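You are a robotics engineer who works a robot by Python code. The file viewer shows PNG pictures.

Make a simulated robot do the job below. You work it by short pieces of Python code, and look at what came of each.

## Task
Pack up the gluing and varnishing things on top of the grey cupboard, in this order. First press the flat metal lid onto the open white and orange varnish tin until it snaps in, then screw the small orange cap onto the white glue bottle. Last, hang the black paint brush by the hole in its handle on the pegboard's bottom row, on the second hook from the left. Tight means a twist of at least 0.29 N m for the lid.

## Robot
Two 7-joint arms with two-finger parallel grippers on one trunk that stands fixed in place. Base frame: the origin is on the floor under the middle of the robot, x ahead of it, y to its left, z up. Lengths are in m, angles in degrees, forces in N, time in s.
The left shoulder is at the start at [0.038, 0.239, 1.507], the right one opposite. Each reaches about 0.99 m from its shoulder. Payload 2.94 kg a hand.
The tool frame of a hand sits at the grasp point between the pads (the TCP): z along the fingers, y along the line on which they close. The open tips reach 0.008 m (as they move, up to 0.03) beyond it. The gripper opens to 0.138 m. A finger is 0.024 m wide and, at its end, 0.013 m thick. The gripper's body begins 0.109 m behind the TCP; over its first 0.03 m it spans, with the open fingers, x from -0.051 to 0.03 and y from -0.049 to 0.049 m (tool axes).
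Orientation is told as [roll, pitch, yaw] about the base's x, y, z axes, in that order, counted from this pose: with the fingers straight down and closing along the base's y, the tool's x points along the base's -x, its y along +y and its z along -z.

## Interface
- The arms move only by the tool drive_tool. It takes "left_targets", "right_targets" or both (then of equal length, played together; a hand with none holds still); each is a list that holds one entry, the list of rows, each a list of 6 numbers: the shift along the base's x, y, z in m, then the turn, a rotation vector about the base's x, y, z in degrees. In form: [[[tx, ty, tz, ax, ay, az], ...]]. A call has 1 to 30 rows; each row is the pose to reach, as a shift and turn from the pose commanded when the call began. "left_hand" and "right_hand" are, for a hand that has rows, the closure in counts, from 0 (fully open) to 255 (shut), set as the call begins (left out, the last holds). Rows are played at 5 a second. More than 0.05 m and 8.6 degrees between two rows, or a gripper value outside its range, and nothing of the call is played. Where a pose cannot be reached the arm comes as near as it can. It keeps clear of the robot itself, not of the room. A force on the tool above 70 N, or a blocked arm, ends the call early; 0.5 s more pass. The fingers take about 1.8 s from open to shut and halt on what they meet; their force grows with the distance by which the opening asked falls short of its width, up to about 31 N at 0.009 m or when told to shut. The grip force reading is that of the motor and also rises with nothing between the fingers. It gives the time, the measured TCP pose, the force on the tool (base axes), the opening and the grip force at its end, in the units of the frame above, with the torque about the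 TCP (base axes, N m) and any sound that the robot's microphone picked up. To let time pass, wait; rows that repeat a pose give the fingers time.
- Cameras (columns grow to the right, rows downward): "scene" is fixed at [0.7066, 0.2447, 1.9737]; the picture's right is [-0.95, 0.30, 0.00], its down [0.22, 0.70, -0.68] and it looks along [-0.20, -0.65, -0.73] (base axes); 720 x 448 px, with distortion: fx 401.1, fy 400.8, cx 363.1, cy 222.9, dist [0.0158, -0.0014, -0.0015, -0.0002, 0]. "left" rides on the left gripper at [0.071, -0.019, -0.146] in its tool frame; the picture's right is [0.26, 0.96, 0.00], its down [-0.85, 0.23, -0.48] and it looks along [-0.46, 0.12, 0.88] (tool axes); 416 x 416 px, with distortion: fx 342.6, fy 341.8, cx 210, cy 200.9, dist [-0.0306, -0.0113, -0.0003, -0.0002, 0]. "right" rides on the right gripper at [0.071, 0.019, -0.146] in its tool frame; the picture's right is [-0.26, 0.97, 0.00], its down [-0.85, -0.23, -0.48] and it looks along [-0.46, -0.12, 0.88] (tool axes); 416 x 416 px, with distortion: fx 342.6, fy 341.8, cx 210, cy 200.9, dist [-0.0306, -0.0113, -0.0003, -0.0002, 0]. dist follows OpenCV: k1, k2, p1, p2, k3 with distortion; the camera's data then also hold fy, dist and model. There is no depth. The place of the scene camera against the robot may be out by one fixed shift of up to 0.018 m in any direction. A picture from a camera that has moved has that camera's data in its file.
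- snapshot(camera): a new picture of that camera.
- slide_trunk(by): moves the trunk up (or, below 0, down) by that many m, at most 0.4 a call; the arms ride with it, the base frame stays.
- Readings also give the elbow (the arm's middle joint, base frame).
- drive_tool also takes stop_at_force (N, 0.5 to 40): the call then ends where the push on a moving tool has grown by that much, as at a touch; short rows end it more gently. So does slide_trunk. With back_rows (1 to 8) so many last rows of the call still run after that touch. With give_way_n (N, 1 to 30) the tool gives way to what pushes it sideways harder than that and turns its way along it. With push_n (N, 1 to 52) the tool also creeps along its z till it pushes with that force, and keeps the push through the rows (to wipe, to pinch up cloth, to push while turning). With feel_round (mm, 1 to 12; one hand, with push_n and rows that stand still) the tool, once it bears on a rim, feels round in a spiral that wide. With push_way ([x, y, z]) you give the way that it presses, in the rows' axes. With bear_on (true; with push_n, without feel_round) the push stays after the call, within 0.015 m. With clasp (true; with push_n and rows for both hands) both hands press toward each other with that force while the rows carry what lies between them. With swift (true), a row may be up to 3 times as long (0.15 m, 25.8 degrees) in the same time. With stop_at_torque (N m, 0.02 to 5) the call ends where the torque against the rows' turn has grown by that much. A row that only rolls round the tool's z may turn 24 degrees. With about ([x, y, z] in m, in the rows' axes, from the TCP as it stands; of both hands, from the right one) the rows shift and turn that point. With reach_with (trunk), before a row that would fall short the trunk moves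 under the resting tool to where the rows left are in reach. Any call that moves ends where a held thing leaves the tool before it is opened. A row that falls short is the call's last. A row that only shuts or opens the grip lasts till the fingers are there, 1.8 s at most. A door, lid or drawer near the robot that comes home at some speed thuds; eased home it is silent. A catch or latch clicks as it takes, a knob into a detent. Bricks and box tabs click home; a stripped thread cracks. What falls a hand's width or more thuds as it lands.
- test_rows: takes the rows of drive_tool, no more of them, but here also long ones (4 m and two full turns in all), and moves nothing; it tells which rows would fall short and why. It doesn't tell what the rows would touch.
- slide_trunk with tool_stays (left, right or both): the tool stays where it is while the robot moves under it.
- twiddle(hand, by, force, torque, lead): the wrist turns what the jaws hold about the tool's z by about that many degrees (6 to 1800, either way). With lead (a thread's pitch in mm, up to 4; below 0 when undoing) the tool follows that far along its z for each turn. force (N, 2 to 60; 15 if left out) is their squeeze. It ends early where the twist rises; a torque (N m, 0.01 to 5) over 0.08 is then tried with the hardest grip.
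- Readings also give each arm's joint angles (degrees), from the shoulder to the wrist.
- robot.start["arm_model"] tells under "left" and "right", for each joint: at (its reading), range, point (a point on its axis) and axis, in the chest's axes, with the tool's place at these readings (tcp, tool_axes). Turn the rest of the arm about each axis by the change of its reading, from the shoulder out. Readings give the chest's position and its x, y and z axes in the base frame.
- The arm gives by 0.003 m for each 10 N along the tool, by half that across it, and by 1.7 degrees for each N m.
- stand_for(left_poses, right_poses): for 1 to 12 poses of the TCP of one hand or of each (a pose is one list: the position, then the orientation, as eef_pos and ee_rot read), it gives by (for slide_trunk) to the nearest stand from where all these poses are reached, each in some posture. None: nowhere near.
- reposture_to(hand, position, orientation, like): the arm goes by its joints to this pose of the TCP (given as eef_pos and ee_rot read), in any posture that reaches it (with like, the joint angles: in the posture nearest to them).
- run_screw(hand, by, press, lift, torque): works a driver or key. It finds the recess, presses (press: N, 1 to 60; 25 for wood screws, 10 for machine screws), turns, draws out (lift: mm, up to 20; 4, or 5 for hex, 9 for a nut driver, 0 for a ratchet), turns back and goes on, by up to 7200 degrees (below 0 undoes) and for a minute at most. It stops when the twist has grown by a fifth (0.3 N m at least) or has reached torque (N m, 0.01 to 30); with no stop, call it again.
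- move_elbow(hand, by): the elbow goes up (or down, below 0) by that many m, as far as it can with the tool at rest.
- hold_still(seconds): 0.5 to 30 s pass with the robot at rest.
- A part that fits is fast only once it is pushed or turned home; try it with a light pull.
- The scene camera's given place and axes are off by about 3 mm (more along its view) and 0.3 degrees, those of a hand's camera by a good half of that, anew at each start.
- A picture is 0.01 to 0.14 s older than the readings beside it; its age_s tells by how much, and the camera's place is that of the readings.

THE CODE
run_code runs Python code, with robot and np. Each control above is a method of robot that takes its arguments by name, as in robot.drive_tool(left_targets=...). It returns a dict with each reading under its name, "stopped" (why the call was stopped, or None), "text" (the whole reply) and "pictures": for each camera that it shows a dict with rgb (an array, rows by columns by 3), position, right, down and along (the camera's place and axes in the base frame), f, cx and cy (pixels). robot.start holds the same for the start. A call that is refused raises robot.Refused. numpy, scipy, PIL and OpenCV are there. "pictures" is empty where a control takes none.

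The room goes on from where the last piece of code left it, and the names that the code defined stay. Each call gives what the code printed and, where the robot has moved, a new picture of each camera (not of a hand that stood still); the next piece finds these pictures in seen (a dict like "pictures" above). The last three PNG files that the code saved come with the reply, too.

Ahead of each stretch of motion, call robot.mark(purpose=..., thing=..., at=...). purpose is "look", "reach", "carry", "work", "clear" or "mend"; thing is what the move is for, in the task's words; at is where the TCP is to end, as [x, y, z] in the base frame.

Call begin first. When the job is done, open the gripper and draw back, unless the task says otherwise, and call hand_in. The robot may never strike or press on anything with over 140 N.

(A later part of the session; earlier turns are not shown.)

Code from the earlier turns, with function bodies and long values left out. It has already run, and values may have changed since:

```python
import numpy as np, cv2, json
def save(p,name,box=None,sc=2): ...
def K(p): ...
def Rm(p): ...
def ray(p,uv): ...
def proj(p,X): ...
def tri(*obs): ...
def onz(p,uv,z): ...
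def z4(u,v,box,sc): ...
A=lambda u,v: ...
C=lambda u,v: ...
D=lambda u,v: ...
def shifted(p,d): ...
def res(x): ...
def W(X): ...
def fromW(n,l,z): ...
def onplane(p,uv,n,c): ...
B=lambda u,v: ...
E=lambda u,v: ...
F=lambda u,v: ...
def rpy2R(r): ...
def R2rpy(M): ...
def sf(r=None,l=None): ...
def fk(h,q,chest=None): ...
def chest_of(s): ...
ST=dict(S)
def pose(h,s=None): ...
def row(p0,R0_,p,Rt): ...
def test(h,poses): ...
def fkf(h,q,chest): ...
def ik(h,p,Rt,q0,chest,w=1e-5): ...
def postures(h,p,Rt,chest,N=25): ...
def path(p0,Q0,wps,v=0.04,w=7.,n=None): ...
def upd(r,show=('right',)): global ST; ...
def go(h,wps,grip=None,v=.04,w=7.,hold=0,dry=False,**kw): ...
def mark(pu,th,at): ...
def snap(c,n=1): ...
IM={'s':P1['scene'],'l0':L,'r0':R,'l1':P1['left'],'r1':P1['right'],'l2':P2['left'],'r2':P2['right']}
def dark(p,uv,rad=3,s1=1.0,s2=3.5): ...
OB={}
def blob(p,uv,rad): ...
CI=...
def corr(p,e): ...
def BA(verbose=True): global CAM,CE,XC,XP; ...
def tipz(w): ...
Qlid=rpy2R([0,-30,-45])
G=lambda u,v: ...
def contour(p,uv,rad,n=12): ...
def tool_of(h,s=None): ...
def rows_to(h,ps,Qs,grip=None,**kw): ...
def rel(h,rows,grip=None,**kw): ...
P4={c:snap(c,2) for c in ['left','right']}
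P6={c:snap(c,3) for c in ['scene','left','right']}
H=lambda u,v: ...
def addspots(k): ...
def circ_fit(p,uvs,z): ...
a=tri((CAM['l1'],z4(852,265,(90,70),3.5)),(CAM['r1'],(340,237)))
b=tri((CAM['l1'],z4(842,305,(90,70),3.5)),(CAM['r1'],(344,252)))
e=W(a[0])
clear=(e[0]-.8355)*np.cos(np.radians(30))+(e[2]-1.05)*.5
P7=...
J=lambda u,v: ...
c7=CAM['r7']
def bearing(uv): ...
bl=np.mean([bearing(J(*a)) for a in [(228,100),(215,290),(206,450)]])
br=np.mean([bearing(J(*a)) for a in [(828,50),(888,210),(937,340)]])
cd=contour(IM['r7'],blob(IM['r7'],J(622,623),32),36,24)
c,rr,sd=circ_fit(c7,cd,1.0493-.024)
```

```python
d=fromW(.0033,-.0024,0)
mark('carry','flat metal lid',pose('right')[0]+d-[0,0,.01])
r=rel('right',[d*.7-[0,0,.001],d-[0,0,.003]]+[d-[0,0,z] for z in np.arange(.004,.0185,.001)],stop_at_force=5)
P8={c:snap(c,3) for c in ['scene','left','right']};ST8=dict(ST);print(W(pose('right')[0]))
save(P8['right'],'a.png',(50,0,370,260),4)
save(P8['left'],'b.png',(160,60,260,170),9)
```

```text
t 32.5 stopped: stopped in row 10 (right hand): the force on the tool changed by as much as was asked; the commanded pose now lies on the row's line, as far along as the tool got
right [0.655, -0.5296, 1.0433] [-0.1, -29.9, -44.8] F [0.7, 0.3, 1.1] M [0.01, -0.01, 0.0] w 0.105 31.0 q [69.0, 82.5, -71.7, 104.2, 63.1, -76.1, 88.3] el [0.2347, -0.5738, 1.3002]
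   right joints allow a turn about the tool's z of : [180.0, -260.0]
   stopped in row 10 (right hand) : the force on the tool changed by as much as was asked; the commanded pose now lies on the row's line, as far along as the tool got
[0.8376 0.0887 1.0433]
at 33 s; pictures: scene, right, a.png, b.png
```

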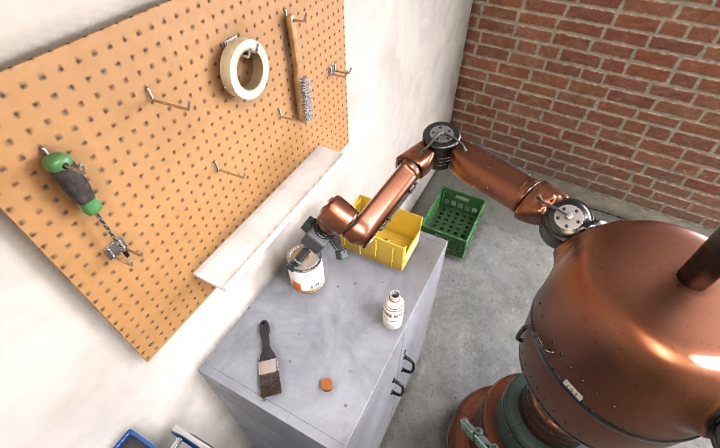

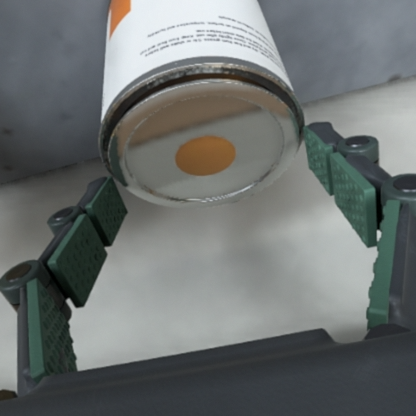

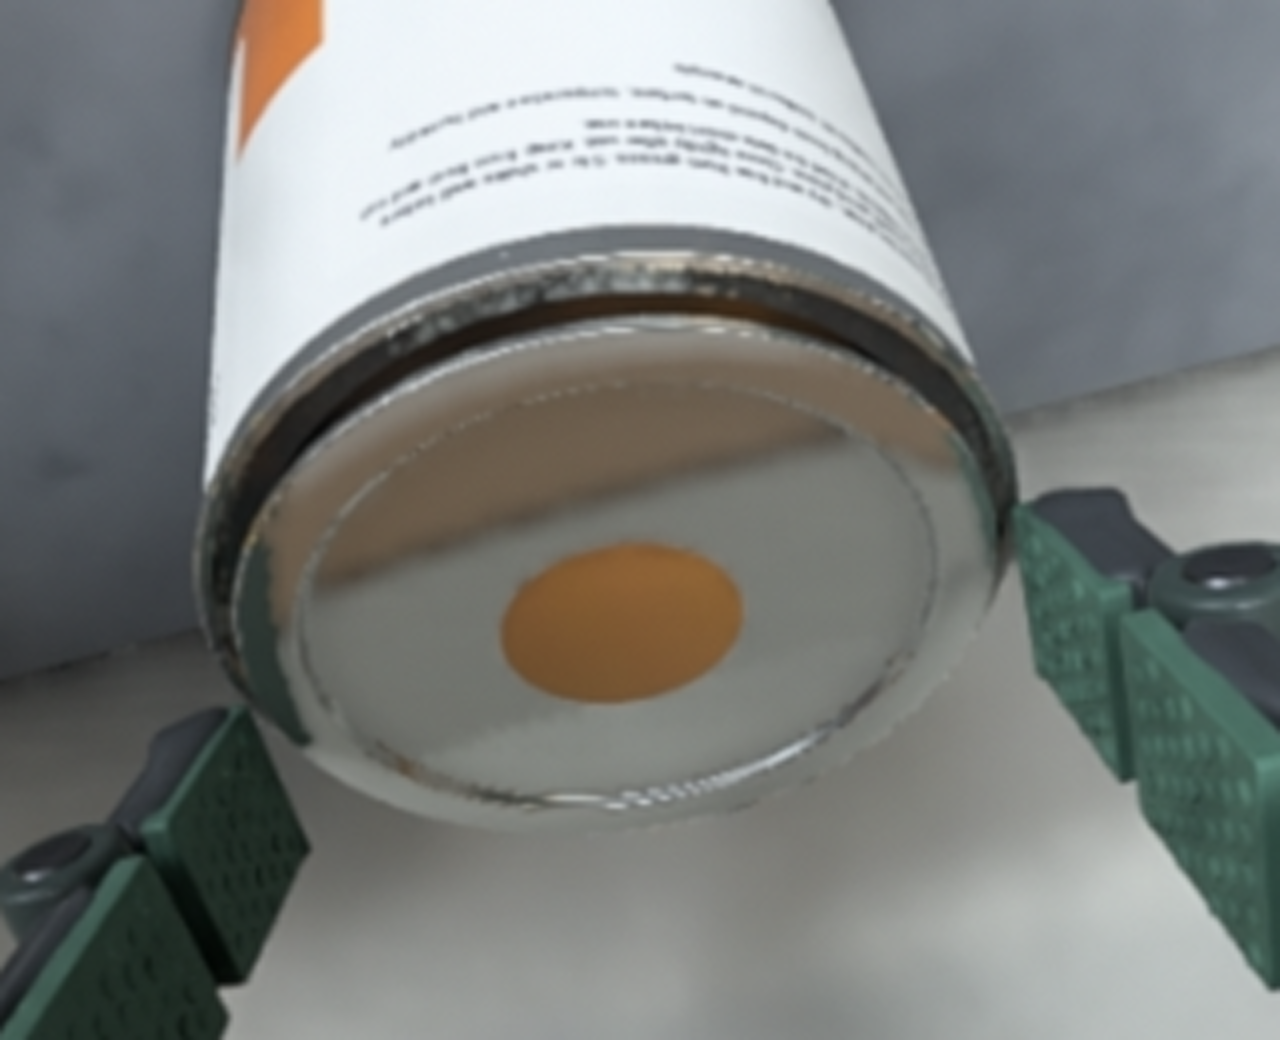

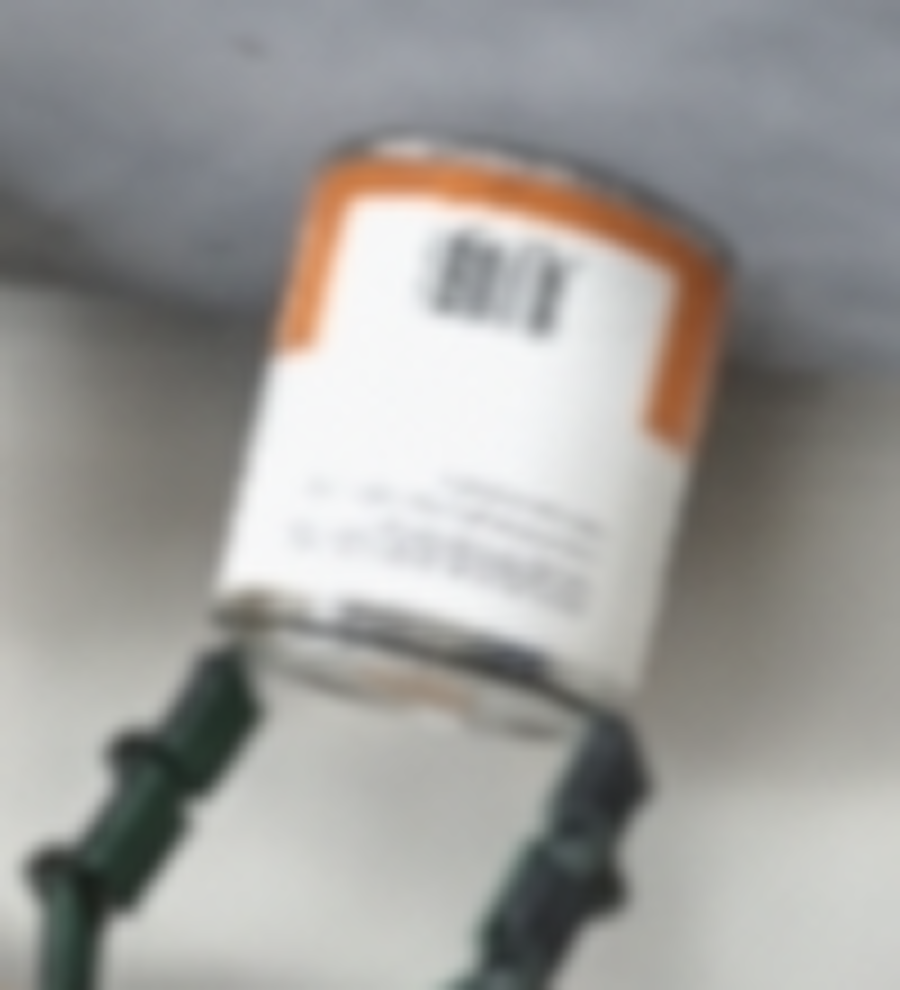

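```python
c8=corr(P8['right'],CE['r'])
lt=[J(*a) for a in [(205,487),(250,410),(330,328),(420,272),(520,238),(650,223),(780,240),(880,285),(972,362)]]
for z in [1.011,1.012,1.013]:
    c,rr,sd=circ_fit(c8,lt,z);print('tin',W(c),rr.round(4),sd.round(5))
cd=contour(P8['right'],blob(P8['right'],J(622,623),32),36,24)
for z in [1.0183,1.0193,1.0203,1.0213]:
    c,rr,sd=circ_fit(c8,cd,z);print('lid',W(c),rr.round(5))
print([ (k,circ_fit(CAM[k],CI['dot'][k],XC['dot'][2])[1].round(5)) for k in ['r2','r3','r4']])
c7=c8
bl=np.mean([bearing(J(*a)) for a in [(228,100),(215,290),(206,450)]]);br=np.mean([bearing(J(*a)) for a in [(848,50),(912,210),(963,340)]])
for rr in [.053,.0535,.054]:
    d=rr/np.sin(abs(br-bl)/2);print(rr,W(c7['position']+d*np.array([np.cos((bl+br)/2),np.sin((bl+br)/2),0])))
```

```text
tin [0.8414 0.0884 1.011 ] 0.0538 0.00029
tin [0.8403 0.0885 1.012 ] 0.0534 0.00029
tin [0.8392 0.0887 1.013 ] 0.0529 0.00028
lid [0.8441 0.088  1.0183] 0.01644
lid [0.8429 0.0882 1.0193] 0.0163
lid [0.8417 0.0884 1.0203] 0.01616
lid [0.8404 0.0885 1.0213] 0.01602
[('r2', np.float64(0.01609)), ('r3', np.float64(0.01602)), ('r4', np.float64(0.01593))]
0.053 [0.8399 0.0883 1.1364]
0.0535 [0.8412 0.0881 1.1364]
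0.054 [0.8425 0.0879 1.1364]
at 33 s; pictures: none, as the robot has not moved
```

```python
mark('work','flat metal lid',pose('right')[0]-[0,0,.004])
r=rel('right',[[0,0,0]]*10,push_n=35,push_way=[0,0,-1])
print([l for l in r['text'].split('\n') if not l.startswith(('left','right','chest'))])
P9={c:snap(c,3) for c in ['left','right']};print(W(pose('right')[0]))
save(P9['right'],'a.png',(50,0,370,260),4)
save(P9['left'],'b.png',(160,60,260,170),9)
```

```text
t 35.0 stopped: None
right [0.6556, -0.5285, 1.0307] [-0.2, -30.7, -44.5] F [-1.9, -1.4, 17.5] M [-0.26, 0.12, 0.07] w 0.1042 30.7 q [67.4, 81.8, -72.0, 104.2, 60.8, -75.2, 89.4] el [0.2359, -0.573, 1.293]
   left_mean force : [-0.08, 0.02, 0.17]
   right_mean force : [-3.13, -1.75, 22.44]
   right joints allow a turn about the tool's z of : [180.0, -270.0]
   heard : snap
['time: 35.0', 'trunk travel left (down, up): [-0.424, 0.31]', 'heard: snap']
[0.8373 0.0899 1.0307]
at 35 s; pictures: scene, right, a.png, b.png
```

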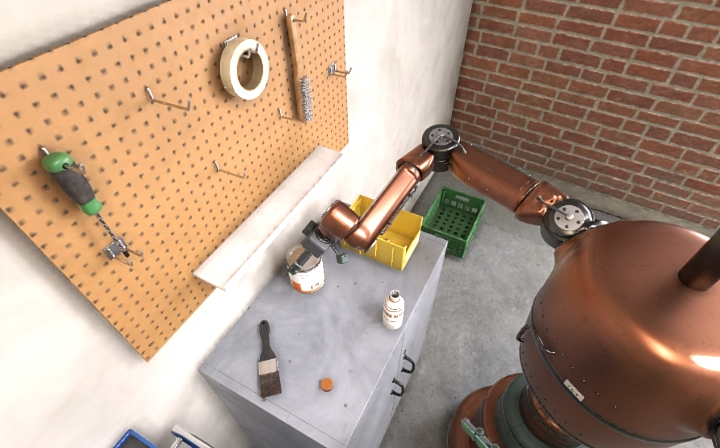

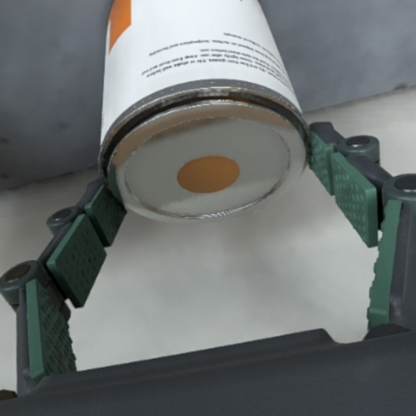

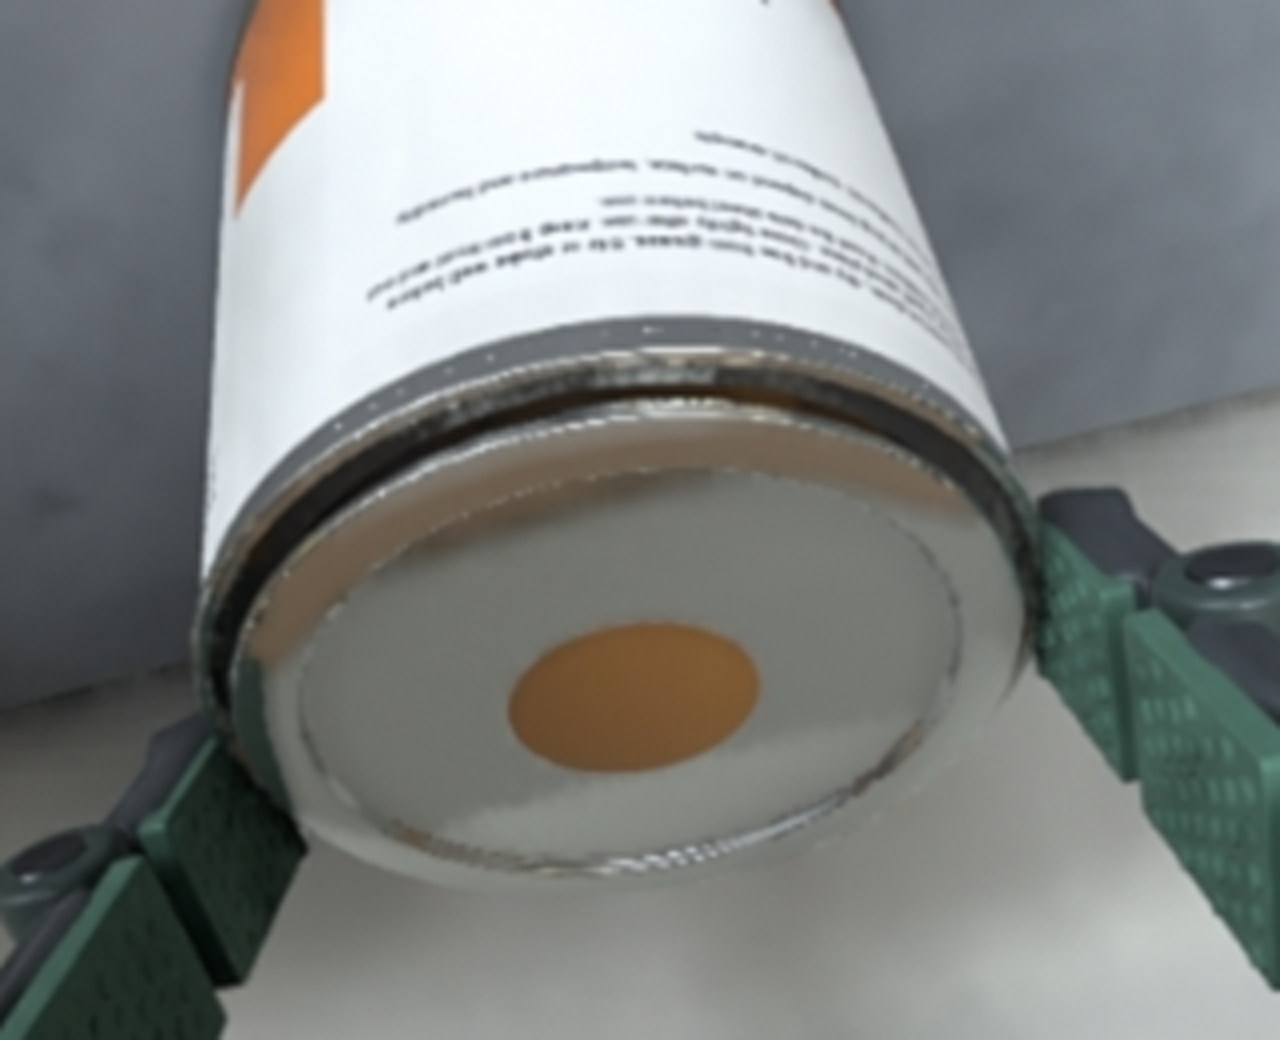

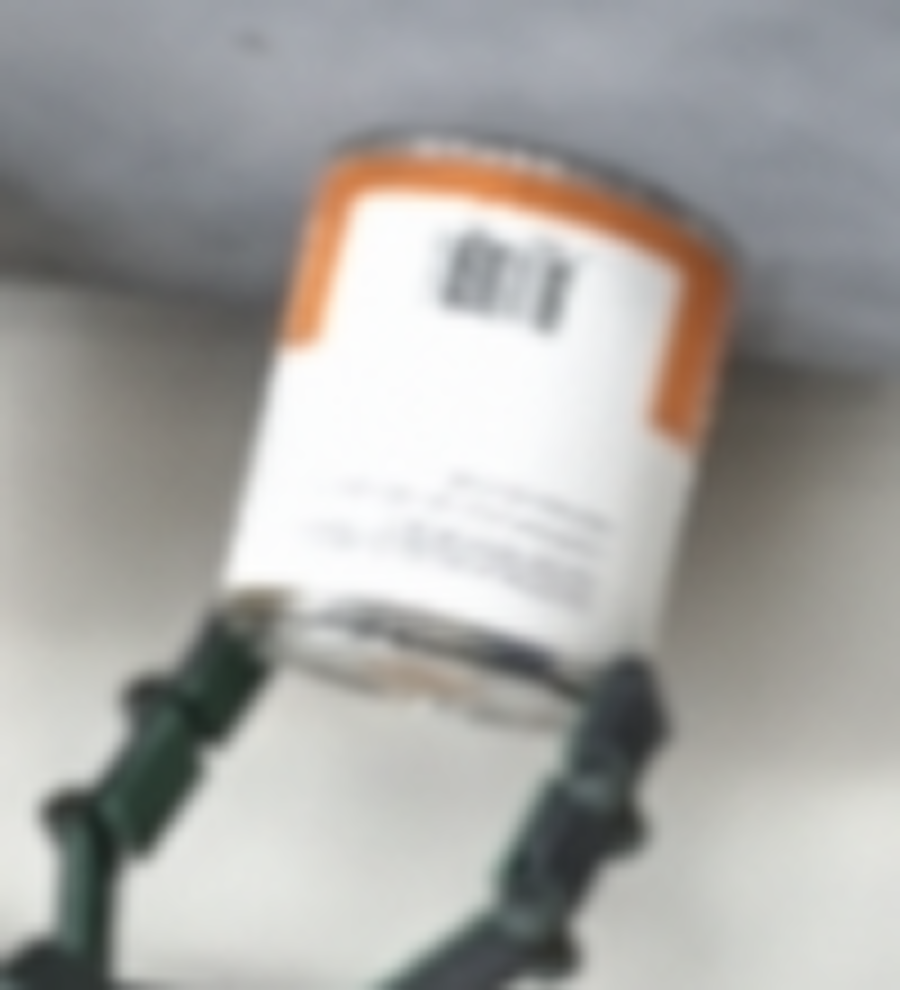

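```python
c9=corr(P9['right'],CE['r'])
lt=[J(*a) for a in [(203,580),(250,495),(330,420),(420,368),(520,334),(670,315),(800,332),(910,372),(1005,447)]]
for z in [1.011,1.012,1.013]:
    c,rr,sd=circ_fit(c9,lt,z);print('tin',W(c),rr.round(4),sd.round(5))
cd=contour(P9['right'],blob(P9['right'],J(634,697),33),37,24)
for z in [1.0163,1.0173,1.0183,1.0193,1.0203,1.0213]:
    c,rr,sd=circ_fit(c9,cd,z);print('lid',W(c),rr.round(5),sd.round(5))
save(P8['left'],'a.png',(175,115,245,155),16);save(P9['left'],'b.png',(175,115,245,155),16)
print(P8['left']['position'],P9['left']['position'],P8['left']['along'],P9['left']['along'])
```

```text
tin [0.8426 0.0893 1.011 ] 0.0538 0.00021
tin [0.8413 0.0895 1.012 ] 0.0533 0.00021
tin [0.84   0.0897 1.013 ] 0.0528 0.0002
lid [0.8462 0.0889 1.0163] 0.01653 7e-05
lid [0.8448 0.0891 1.0173] 0.01637 7e-05
lid [0.8434 0.0893 1.0183] 0.01621 7e-05
lid [0.842  0.0895 1.0193] 0.01605 7e-05
lid [0.8406 0.0897 1.0203] 0.01589 7e-05
lid [0.8393 0.0899 1.0213] 0.01574 7e-05
[0.4711 0.2276 1.1262] [0.4709 0.229  1.1277] [ 0.2937 -0.9548  0.0463] [ 0.2931 -0.9549  0.0472]
at 35 s; pictures: a.png, b.png
```

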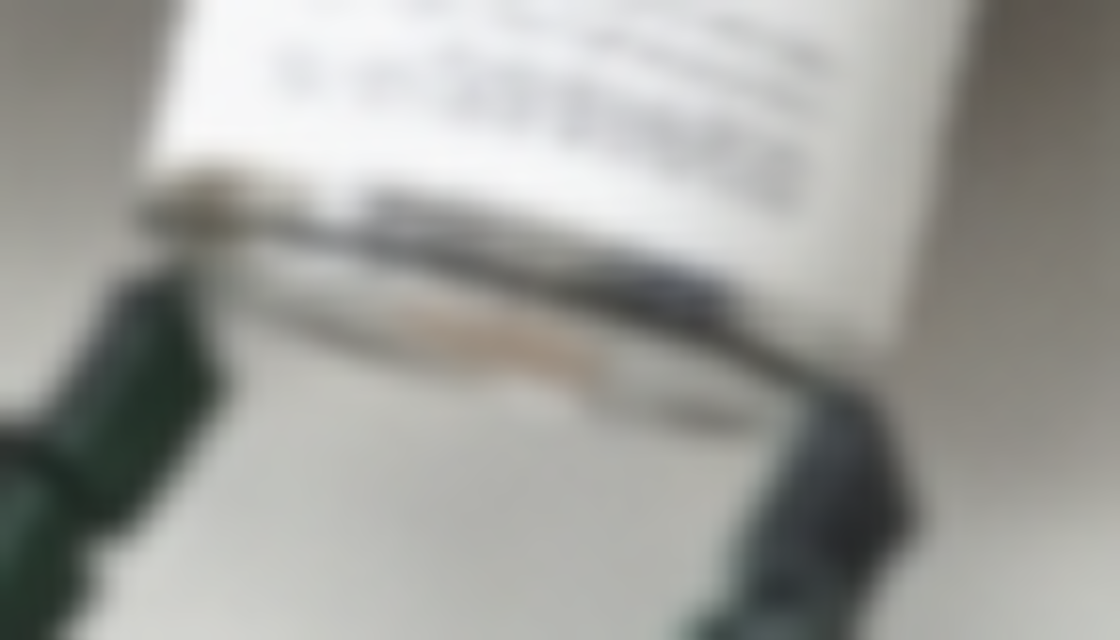

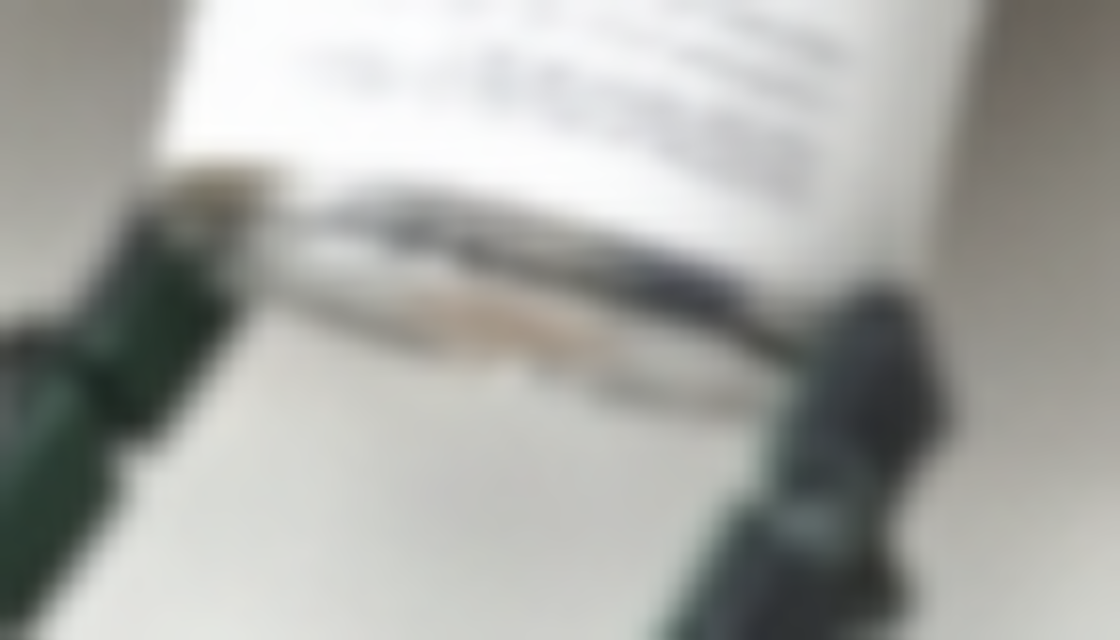

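```python
mark('work','flat metal lid',[.6556,-.5285,1.042])
r=rel('right',[[0,0,.001],[0,0,.003],[0,0,.005],[0,0,.010],[0,0,.014]],grip=48)
p=pose('right')[0];print(W(p))
P10={c:snap(c,2) for c in ['right']}
save(P10['right'],'a.png',(50,0,370,260),4)
```

```text
t 37.7 stopped: None
right [0.6557, -0.5277, 1.0321] [0.0, -29.9, -44.7] F [1.1, 0.1, 0.6] M [0.01, -0.03, 0.01] w 0.1116 0.1 q [67.5, 81.9, -71.2, 104.1, 61.9, -75.7, 88.9] el [0.2348, -0.5734, 1.2907]
   right joints allow a turn about the tool's z of : [180.0, -260.0]
[0.8368 0.0905 1.0321]
at 38 s; pictures: scene, right, a.png
```

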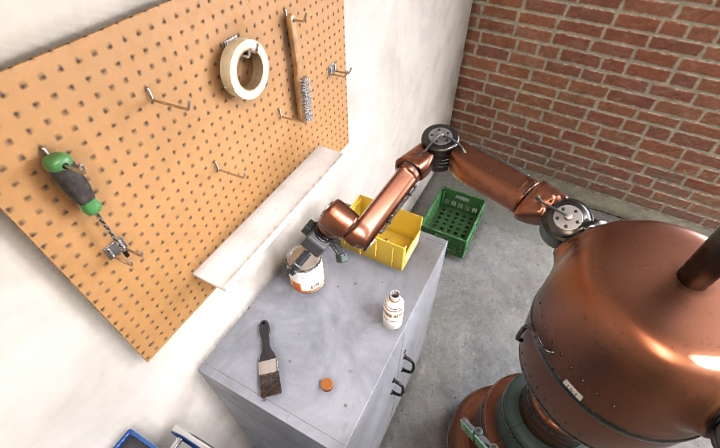

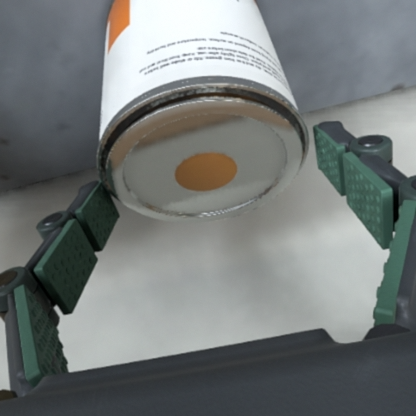

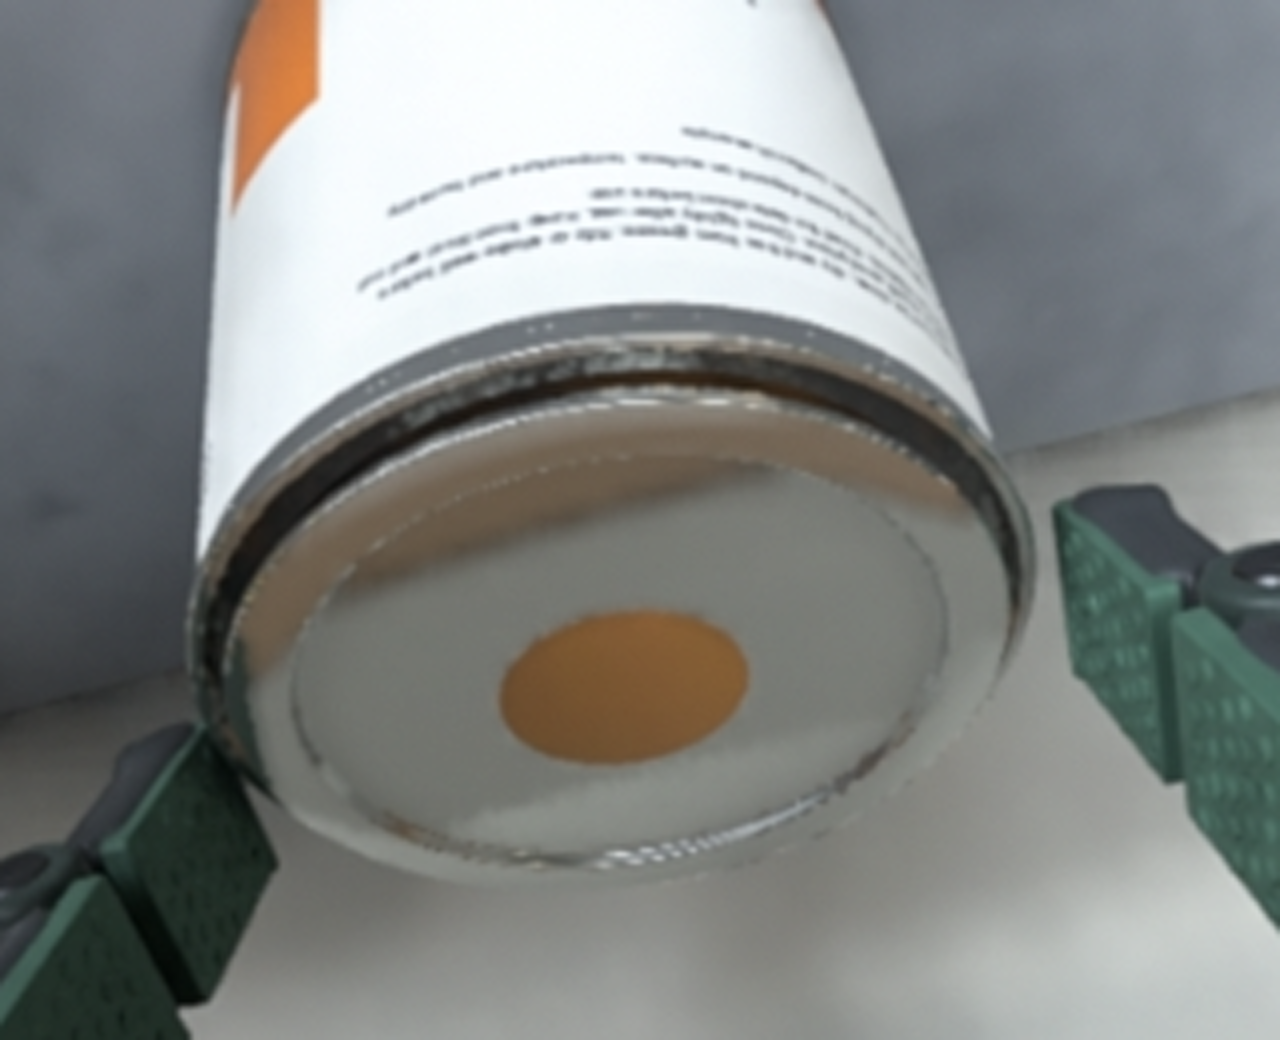

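```python
d=fromW(.0003,-.0012,0)
r=rel('right',[d+[0,0,.006],d+[0,0,.0105]])
r=rel('right',[[0,0,0]],grip=80)
Pa=snap('right',2)
r=rel('right',[[0,0,z] for z in [.0007,.0014,.0021,.0028,.0035,.0042]],stop_at_force=3)
Pb=snap('right',2)
save(Pa,'a.png',(50,0,370,260),3);save(Pb,'b.png',(50,0,370,260),3)
```

```text
t 38.5 stopped: None
right [0.6557, -0.5285, 1.0428] [0.0, -30.0, -44.7] F [-0.2, -0.5, 0.0] M [-0.01, 0.03, -0.02] w 0.1116 0.1 q [68.1, 82.3, -70.7, 104.2, 62.6, -76.4, 88.2] el [0.2338, -0.5755, 1.2947]
   right joints allow a turn about the tool's z of : [90.0, -260.0]
t 39.5 stopped: None
right [0.6559, -0.529, 1.043] [-0.1, -30.0, -45.1] F [-0.8, -1.4, 0.3] M [-0.02, 0.06, 0.01] w 0.1047 26.7 q [68.2, 82.1, -70.7, 103.9, 62.7, -76.7, 88.5] el [0.2348, -0.577, 1.2965]
   left_mean force : [-0.05, -0.29, -0.02]
   right_mean force : [-0.5, -0.63, 0.41]
   right joints allow a turn about the tool's z of : [90.0, -260.0]
t 40.9 stopped: stopped in row 5 (right hand): the force on the tool changed by as much as was asked; the commanded pose now lies on the row's line, as far along as the tool got
right [0.6553, -0.5279, 1.0432] [-0.5, -29.9, -45.0] F [1.6, 0.9, 0.7] M [-0.09, 0.1, 0.0] w 0.1044 26.1 q [68.3, 82.1, -70.6, 104.0, 62.7, -77.0, 88.4] el [0.2362, -0.5719, 1.2961]
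   right joints allow a turn about the tool's z of : [90.0, -260.0]
   stopped in row 5 (right hand) : the force on the tool changed by as much as was asked; the commanded pose now lies on the row's line, as far along as the tool got
at 41 s; pictures: scene, right, a.png, b.png
```

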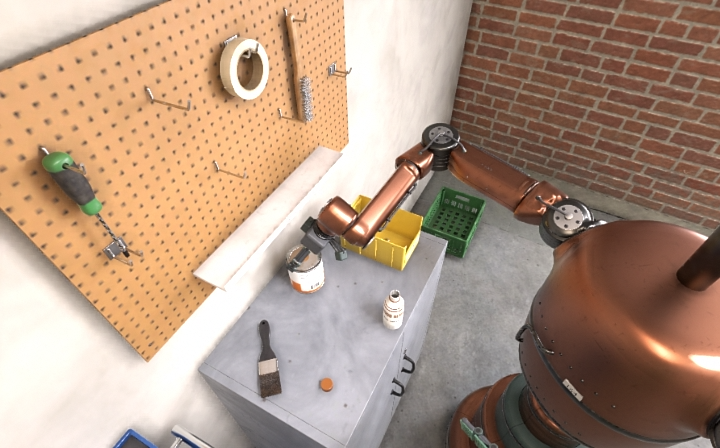

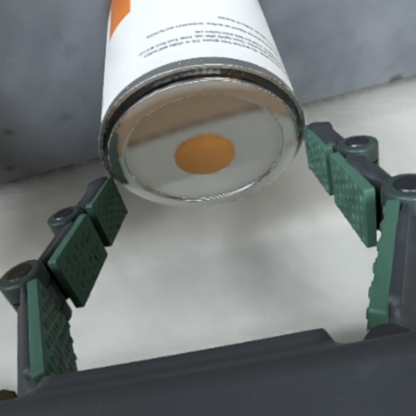

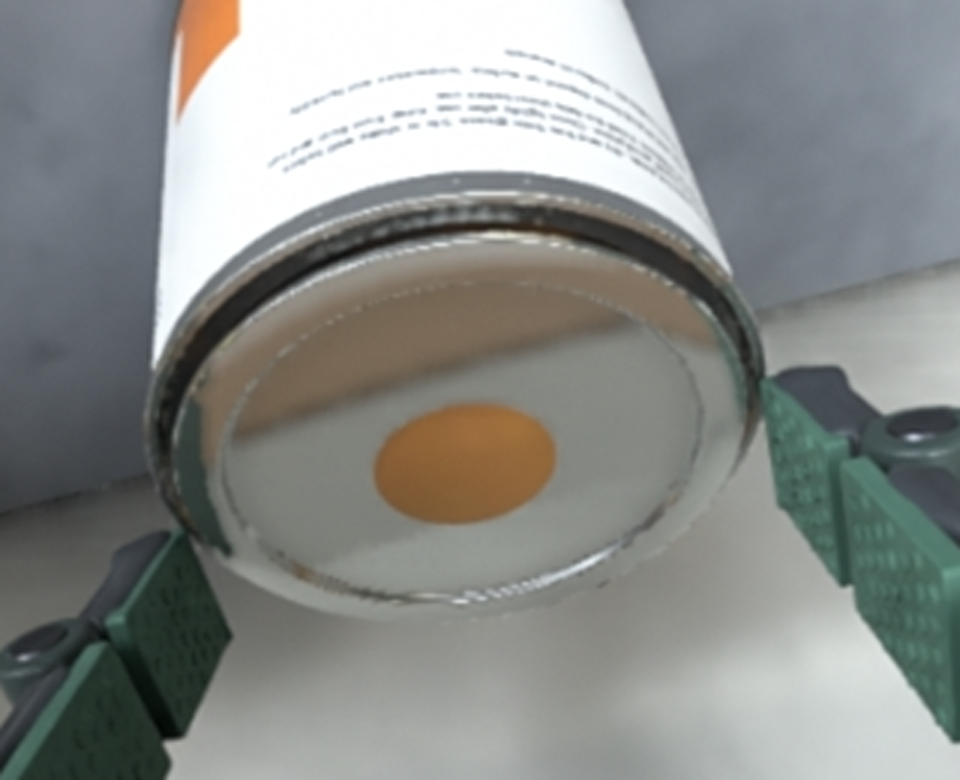

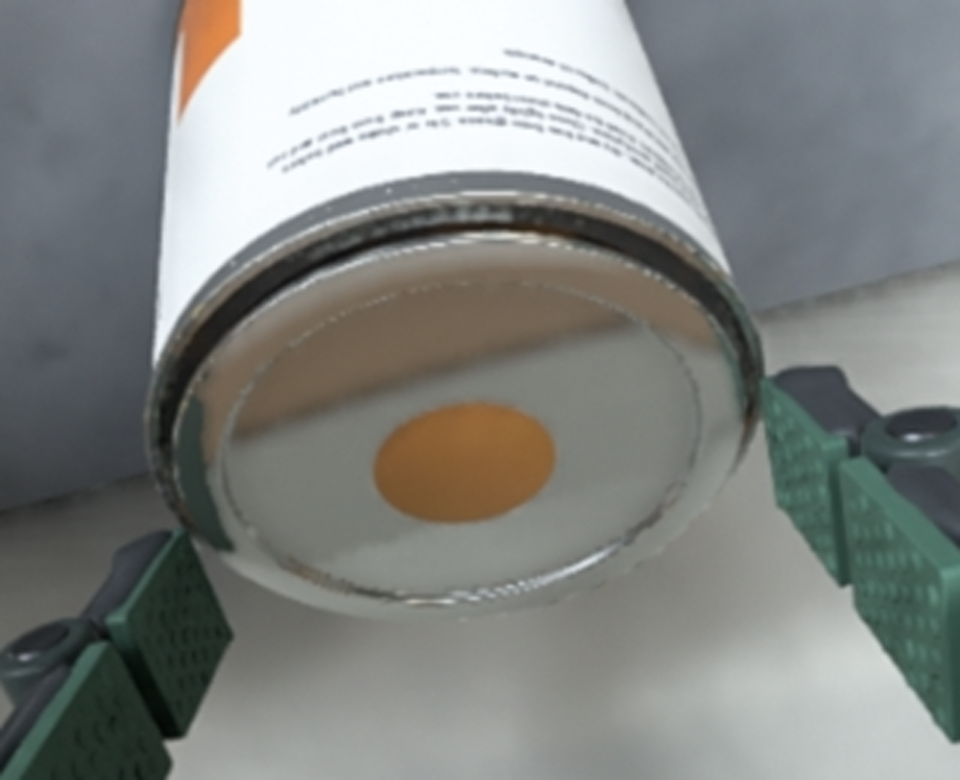

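```python
p=pose('right')[0];e=fromW(.76,.11,1.075)
mark('clear','flat metal lid',e)
p0,Q0=pose('right')
rows=[[0,0,0,0,0,0]]+path(p0,Q0,[(p+fromW(-.012,0,.014),Qlid),(e,Qlid)],v=.025)
r=rel('right',rows,grip=35)
cap=np.array([.6795,-.1836,.915]);bot=np.array([.4491,-.3094,1.048])
QL=rpy2R([0,-70,-80]);Lg=np.r_[bot[:2],.962]-QL[:,2]*.012
def go2(wl,wr,gl=None,gr=None,v=.04,w=7.,dry=False,**kw):
    n=max(len(path(*pose('left'),wl,v,w)),len(path(*pose('right'),wr,v,w)))
    a=dict(left_targets=[path(*pose('left'),wl,v,w,n)],right_targets=[path(*pose('right'),wr,v,w,n)])
    if dry:return n,robot.test_rows(**a)['text']
    if gl is not None:a['left_hand']=gl
    if gr is not None:a['right_hand']=gr
    return upd(robot.drive_tool(**a,**kw),('left','right'))
Qc=rpy2R([0,0,75])
wl=[(Lg-QL[:,2]*.16,QL),(Lg-QL[:,2]*.05,QL)];wr=[(fromW(.66,.24,1.06),rpy2R([0,-12,5])),(np.r_[cap[:2],.965],Qc)]
print(go2(wl,wr,dry=True))
ch=chest_of(ST);q=np.array(ST['right_joint angles'])
for pp,yaw in [(np.r_[cap[:2],.965],75),(np.r_[bot[:2],1.08],150),(np.r_[bot[:2],1.08],190)]:
    q,e=ik('right',pp,rpy2R([0,0,yaw]),[85,60,-85,100,95,-80,50-yaw],ch);print(q.round(0),e)
pl,Ql=pose('left');pr,Qr=pose('right')
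rr=[row(pr,Qr,*a) for a in wr]+[row(pr,Qr,np.r_[cap[:2],.935],Qc),row(pr,Qr,[.6,-.23,1.09],rpy2R([0,0,130]))]+[row(pr,Qr,np.r_[bot[:2],1.075],rpy2R([0,0,y])) for y in [190,130,70,10,-50,-100]]
ll=[row(pl,Ql,*a) for a in wl]+[row(pl,Ql,Lg,QL)]*(len(rr)-2)
print(robot.test_rows(left_targets=[ll],right_targets=[rr])['text'])
```

```text
t 43.3 stopped: None
right [0.6144, -0.4611, 1.0751] [0.3, -30.2, -44.9] F [0.7, 0.2, -0.1] M [0.01, -0.02, 0.01] w 0.1192 0.0 q [70.1, 83.9, -67.7, 117.6, 63.9, -85.1, 97.6] el [0.2278, -0.5757, 1.3082]
   right joints allow a turn about the tool's z of : [90.0, -270.0]
(24, 'every row is in reach')
[ 87.  47. -84.  84.  95. -79. -21.] 1.0130089119381235e-05
[ 91.  90. -79. 134. 104. -82. -87.] 1.0188597996484482e-05
[  91.   90.  -79.  134.  104.  -82. -127.] 1.0188555026097725e-05
right hand would fall short: row 5, 6 (row 5: joint 3, 7 at its end (1 is at the shoulder); short by 0.036 m and 62.0 degrees; another posture of the arm reaches the last pose; with reach_with the robot looks for a place from which the rows are in reach)
at 43 s; pictures: scene, right
```

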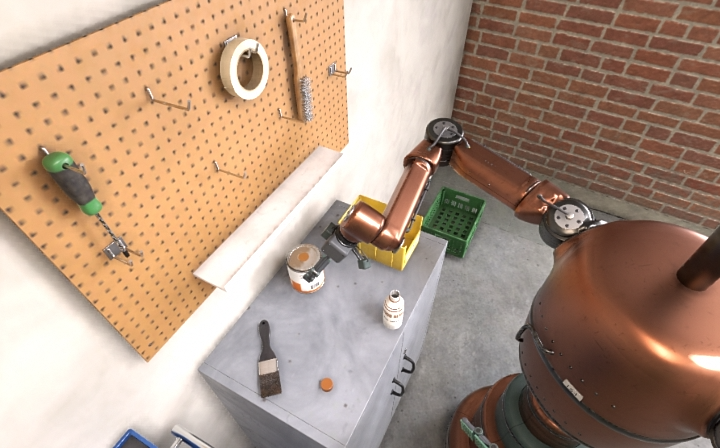

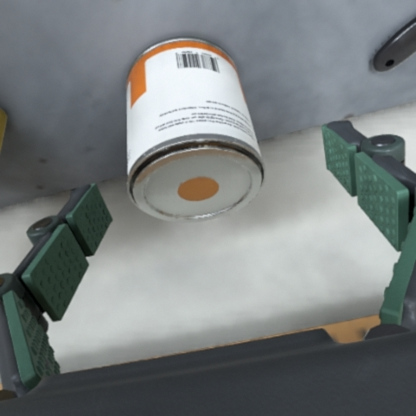

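```python
P11=dict(seen)
mark('reach','small orange cap',[*cap[:2],.935])
r=go2(wl,wr,gl=70,gr=150)
P12={c:snap(c,3) for c in ['scene','left','right']};ST12=dict(ST)
save(P12['right'],'a.png',None,2.5);save(P12['left'],'b.png',None,2.5)
```

```text
t 48.5 stopped: None
left [0.4382, -0.2511, 0.9831] [0.7, -69.9, -80.7] F [1.4, 0.1, 0.0] M [-0.01, 0.04, 0.01] w 0.1 0.0 q [35.9, 15.3, -58.6, 116.5, 36.4, -43.8, 3.0] el [0.2681, 0.2981, 0.9522]
right [0.6787, -0.184, 0.9678] [0.2, 0.2, 74.7] F [0.1, 0.2, 0.2] M [-0.03, 0.07, 0.03] w 0.0571 0.1 q [79.9, 45.7, -72.7, 83.8, 88.0, -86.1, -20.8] el [0.3956, -0.405, 1.2503]
   left joints allow a turn about the tool's z of : [360.0, -90.0]
   right joints allow a turn about the tool's z of : [190.0, -150.0]
at 49 s; pictures: scene, right, left, a.png, b.png
```

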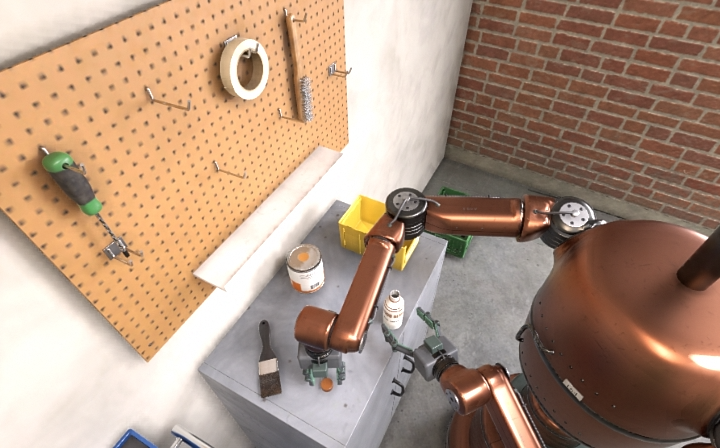

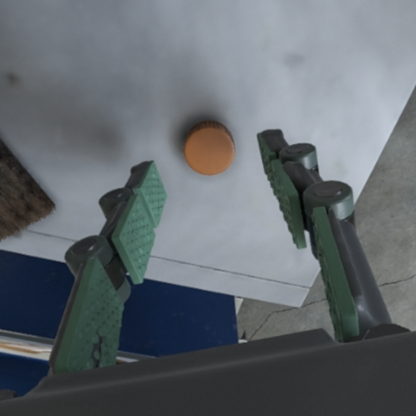

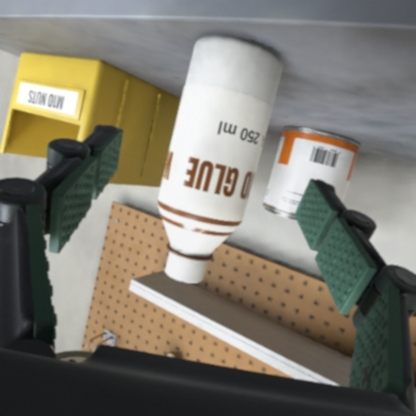

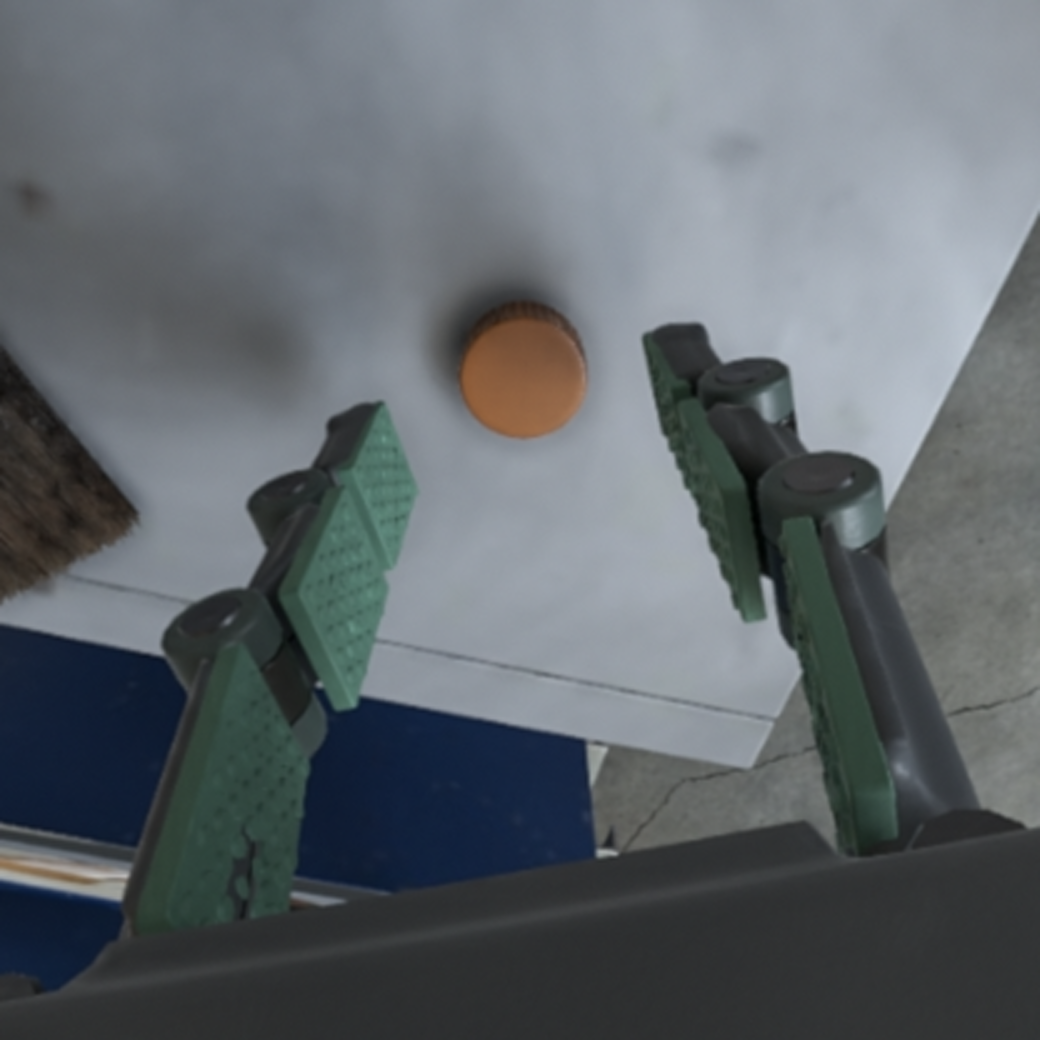

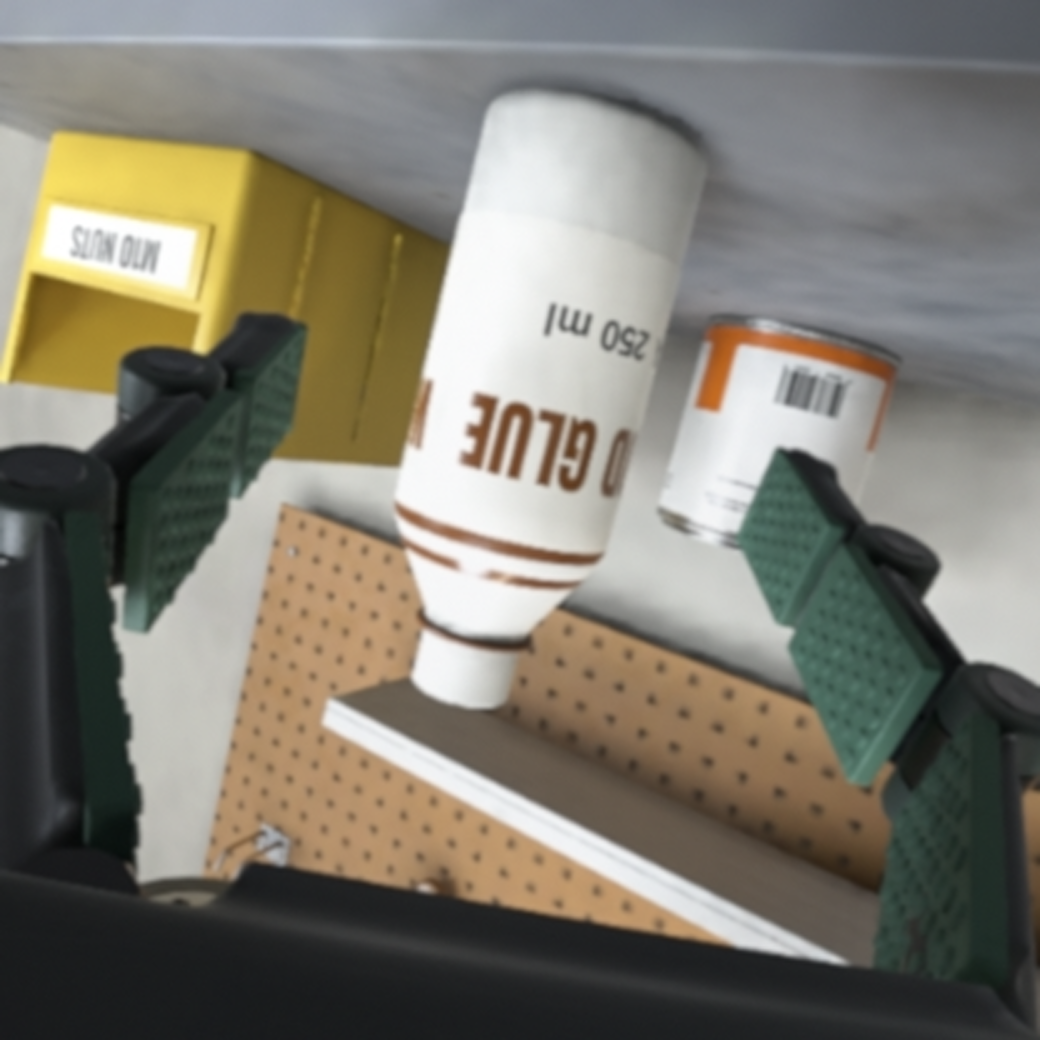

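```python
IM['r12']=P12['right'];IM['l12']=P12['left']
OB['cap']['r12']=G(523.5,378.5);OB['spot2']['r12']=G(31,196)
CI['captop']=dict(x0=[*cap,.0155],r12=[G(*a) for a in [(461,378),(479,335),(523,319),(568,335),(586,378),(568,420),(523,438),(479,420)]],r2=[z4(*a,(110,0),5) for a in [(1005,255),(1030,190),(1100,148),(1160,148),(1186,200),(1150,268),(1065,310),(1020,295)]])
CI['neck']=dict(x0=[*bot,.014],l12=[G(*a) for a in [(411,679),(425,694),(450,705),(480,711),(506,704)]],s=[F(*a) for a in [(718,125),(812,125),(766,88)]],l2=[z4(*a,(80,0),4) for a in [(82,414),(152,433)]])
OB['E']=dict(l12=G(471,392),l2=z4(112,181,(80,0),4))
OB['shelfR']=dict(l12=G(322,724),l1=z4(103,180,(90,70),3.5))
OB['brdR']=dict(l12=G(282,503),l1=z4(66,55,(90,70),3.5),r0=(119,225.3),s=B(1046,430))
BA()
def axis_from_sil(c,left,right,rr):
    global c7;c7=c
    bl=np.mean([bearing(a) for a in left]);br=np.mean([bearing(a) for a in right]);d=rr/np.sin(abs(br-bl)/2)
    return (c['position']+d*np.array([np.cos((bl+br)/2),np.sin((bl+br)/2),0]))[:2]
for rr in [.0275,.028,.0285,.029]:print(rr,axis_from_sil(CAM['l12'],[G(478,150),G(440,300),G(398,490)],[G(700,185),G(670,305),G(613,530)],rr))
T=tool_of('right');p,Q=pose('right');w=ST['right_grip_width']
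for uv,sg in [((383,401),-1),((418,490),-1),((643,337),1)]: print(T(onplane(CAM['r12'],G(*uv),Q[:,0],p@Q[:,0]+(.012 if uv[1]<450 else -.012))).round(4))
```

```text
rms 0.6605865319262707 ztable 0.8987874052463309
[(('r6', 'tin'), np.float64(2.6)), (('r6', 'tin'), np.float64(2.7)), (('r3', 'lidrim'), np.float64(-2.7))]
s [-4.  -6.2 10.3] [ 0.02 -0.01  0.06]
l [-2.2 -1.  -0.8] [ 0.13 -0.04 -0.14]
r [-0.2 -0.4 -2.8] [-0.29  0.01  0.09]
cap [ 0.6787 -0.1837  0.9132]
hole [ 0.8124 -0.4108  0.9128]
mouth [ 0.4485 -0.3097  1.0476]
lab1 [ 0.6071 -0.5109  0.9512]
lab2 [ 0.6068 -0.5087  0.9145]
txt1 [ 0.6389 -0.4812  0.9785]
txt2 [ 0.6283 -0.4868  0.9907]
txt3 [ 0.6121 -0.5026  0.984 ]
E [ 0.4294 -0.2907  0.9693]
shelfR [ 0.4653 -0.7049  1.2409]
brdR [ 0.4088 -0.9032  1.1206]
tin [ 0.6555 -0.531   1.0151  0.0541]
lidrim [ 0.5801 -0.2552  0.9011  0.0498]
dot [ 0.5793 -0.2542  0.9011  0.016 ]
labtop [ 0.6563 -0.5313  1.0116  0.0539]
captop [ 0.6787 -0.1837  0.9139  0.0157]
neck [ 0.4494 -0.3094  1.0474  0.0134]
0.0275 [ 0.44795612 -0.30512791]
0.028 [ 0.44902956 -0.30892666]
0.0285 [ 0.45010299 -0.31272541]
0.029 [ 0.45117643 -0.31652416]
[ 0.012  -0.0285  0.0287]
[-0.012  -0.0288  0.0309]
[0.012  0.0291 0.0264]
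at 49 s; pictures: none, as the robot has not moved
```

```python
cap=np.array([.6787,-.1837,.915]);bot=np.array([.4491,-.3093,1.048]);Lg=np.r_[bot[:2],.962]-QL[:,2]*.012
mark('reach','small orange cap',[*cap[:2],.935])
r=go2([(Lg,QL)],[(np.r_[cap[:2],.935],Qc)],gl=118,gr=170,v=.016)
P13={c:snap(c,2) for c in ['left','right']}
save(P13['right'],'a.png',None,2.5);save(P13['left'],'b.png',None,2.5)
print(tool_of('left')(np.r_[bot[:2],.962]),tool_of('right')(cap))
```

```text
t 50.1 stopped: None
left [0.4466, -0.2979, 0.9671] [-0.1, -69.9, -80.1] F [0.3, -0.5, 0.2] M [-0.02, -0.02, 0.0] w 0.0739 0.0 q [37.5, 9.1, -60.2, 107.6, 35.1, -40.8, 2.0] el [0.2743, 0.2537, 0.9542]
right [0.6793, -0.1844, 0.9331] [0.2, 0.0, 75.2] F [0.2, -0.5, 0.6] M [-0.02, 0.0, 0.0] w 0.046 0.1 q [77.4, 44.5, -73.6, 82.9, 85.8, -83.7, -21.6] el [0.3962, -0.4015, 1.2308]
   left joints allow a turn about the tool's z of : [360.0, -70.0]
   right joints allow a turn about the tool's z of : [190.0, -150.0]
[0.00078228 0.00052495 0.01270167] [-0.00052351  0.00069572  0.01810254]
at 50 s; pictures: scene, right, left, a.png, b.png
```

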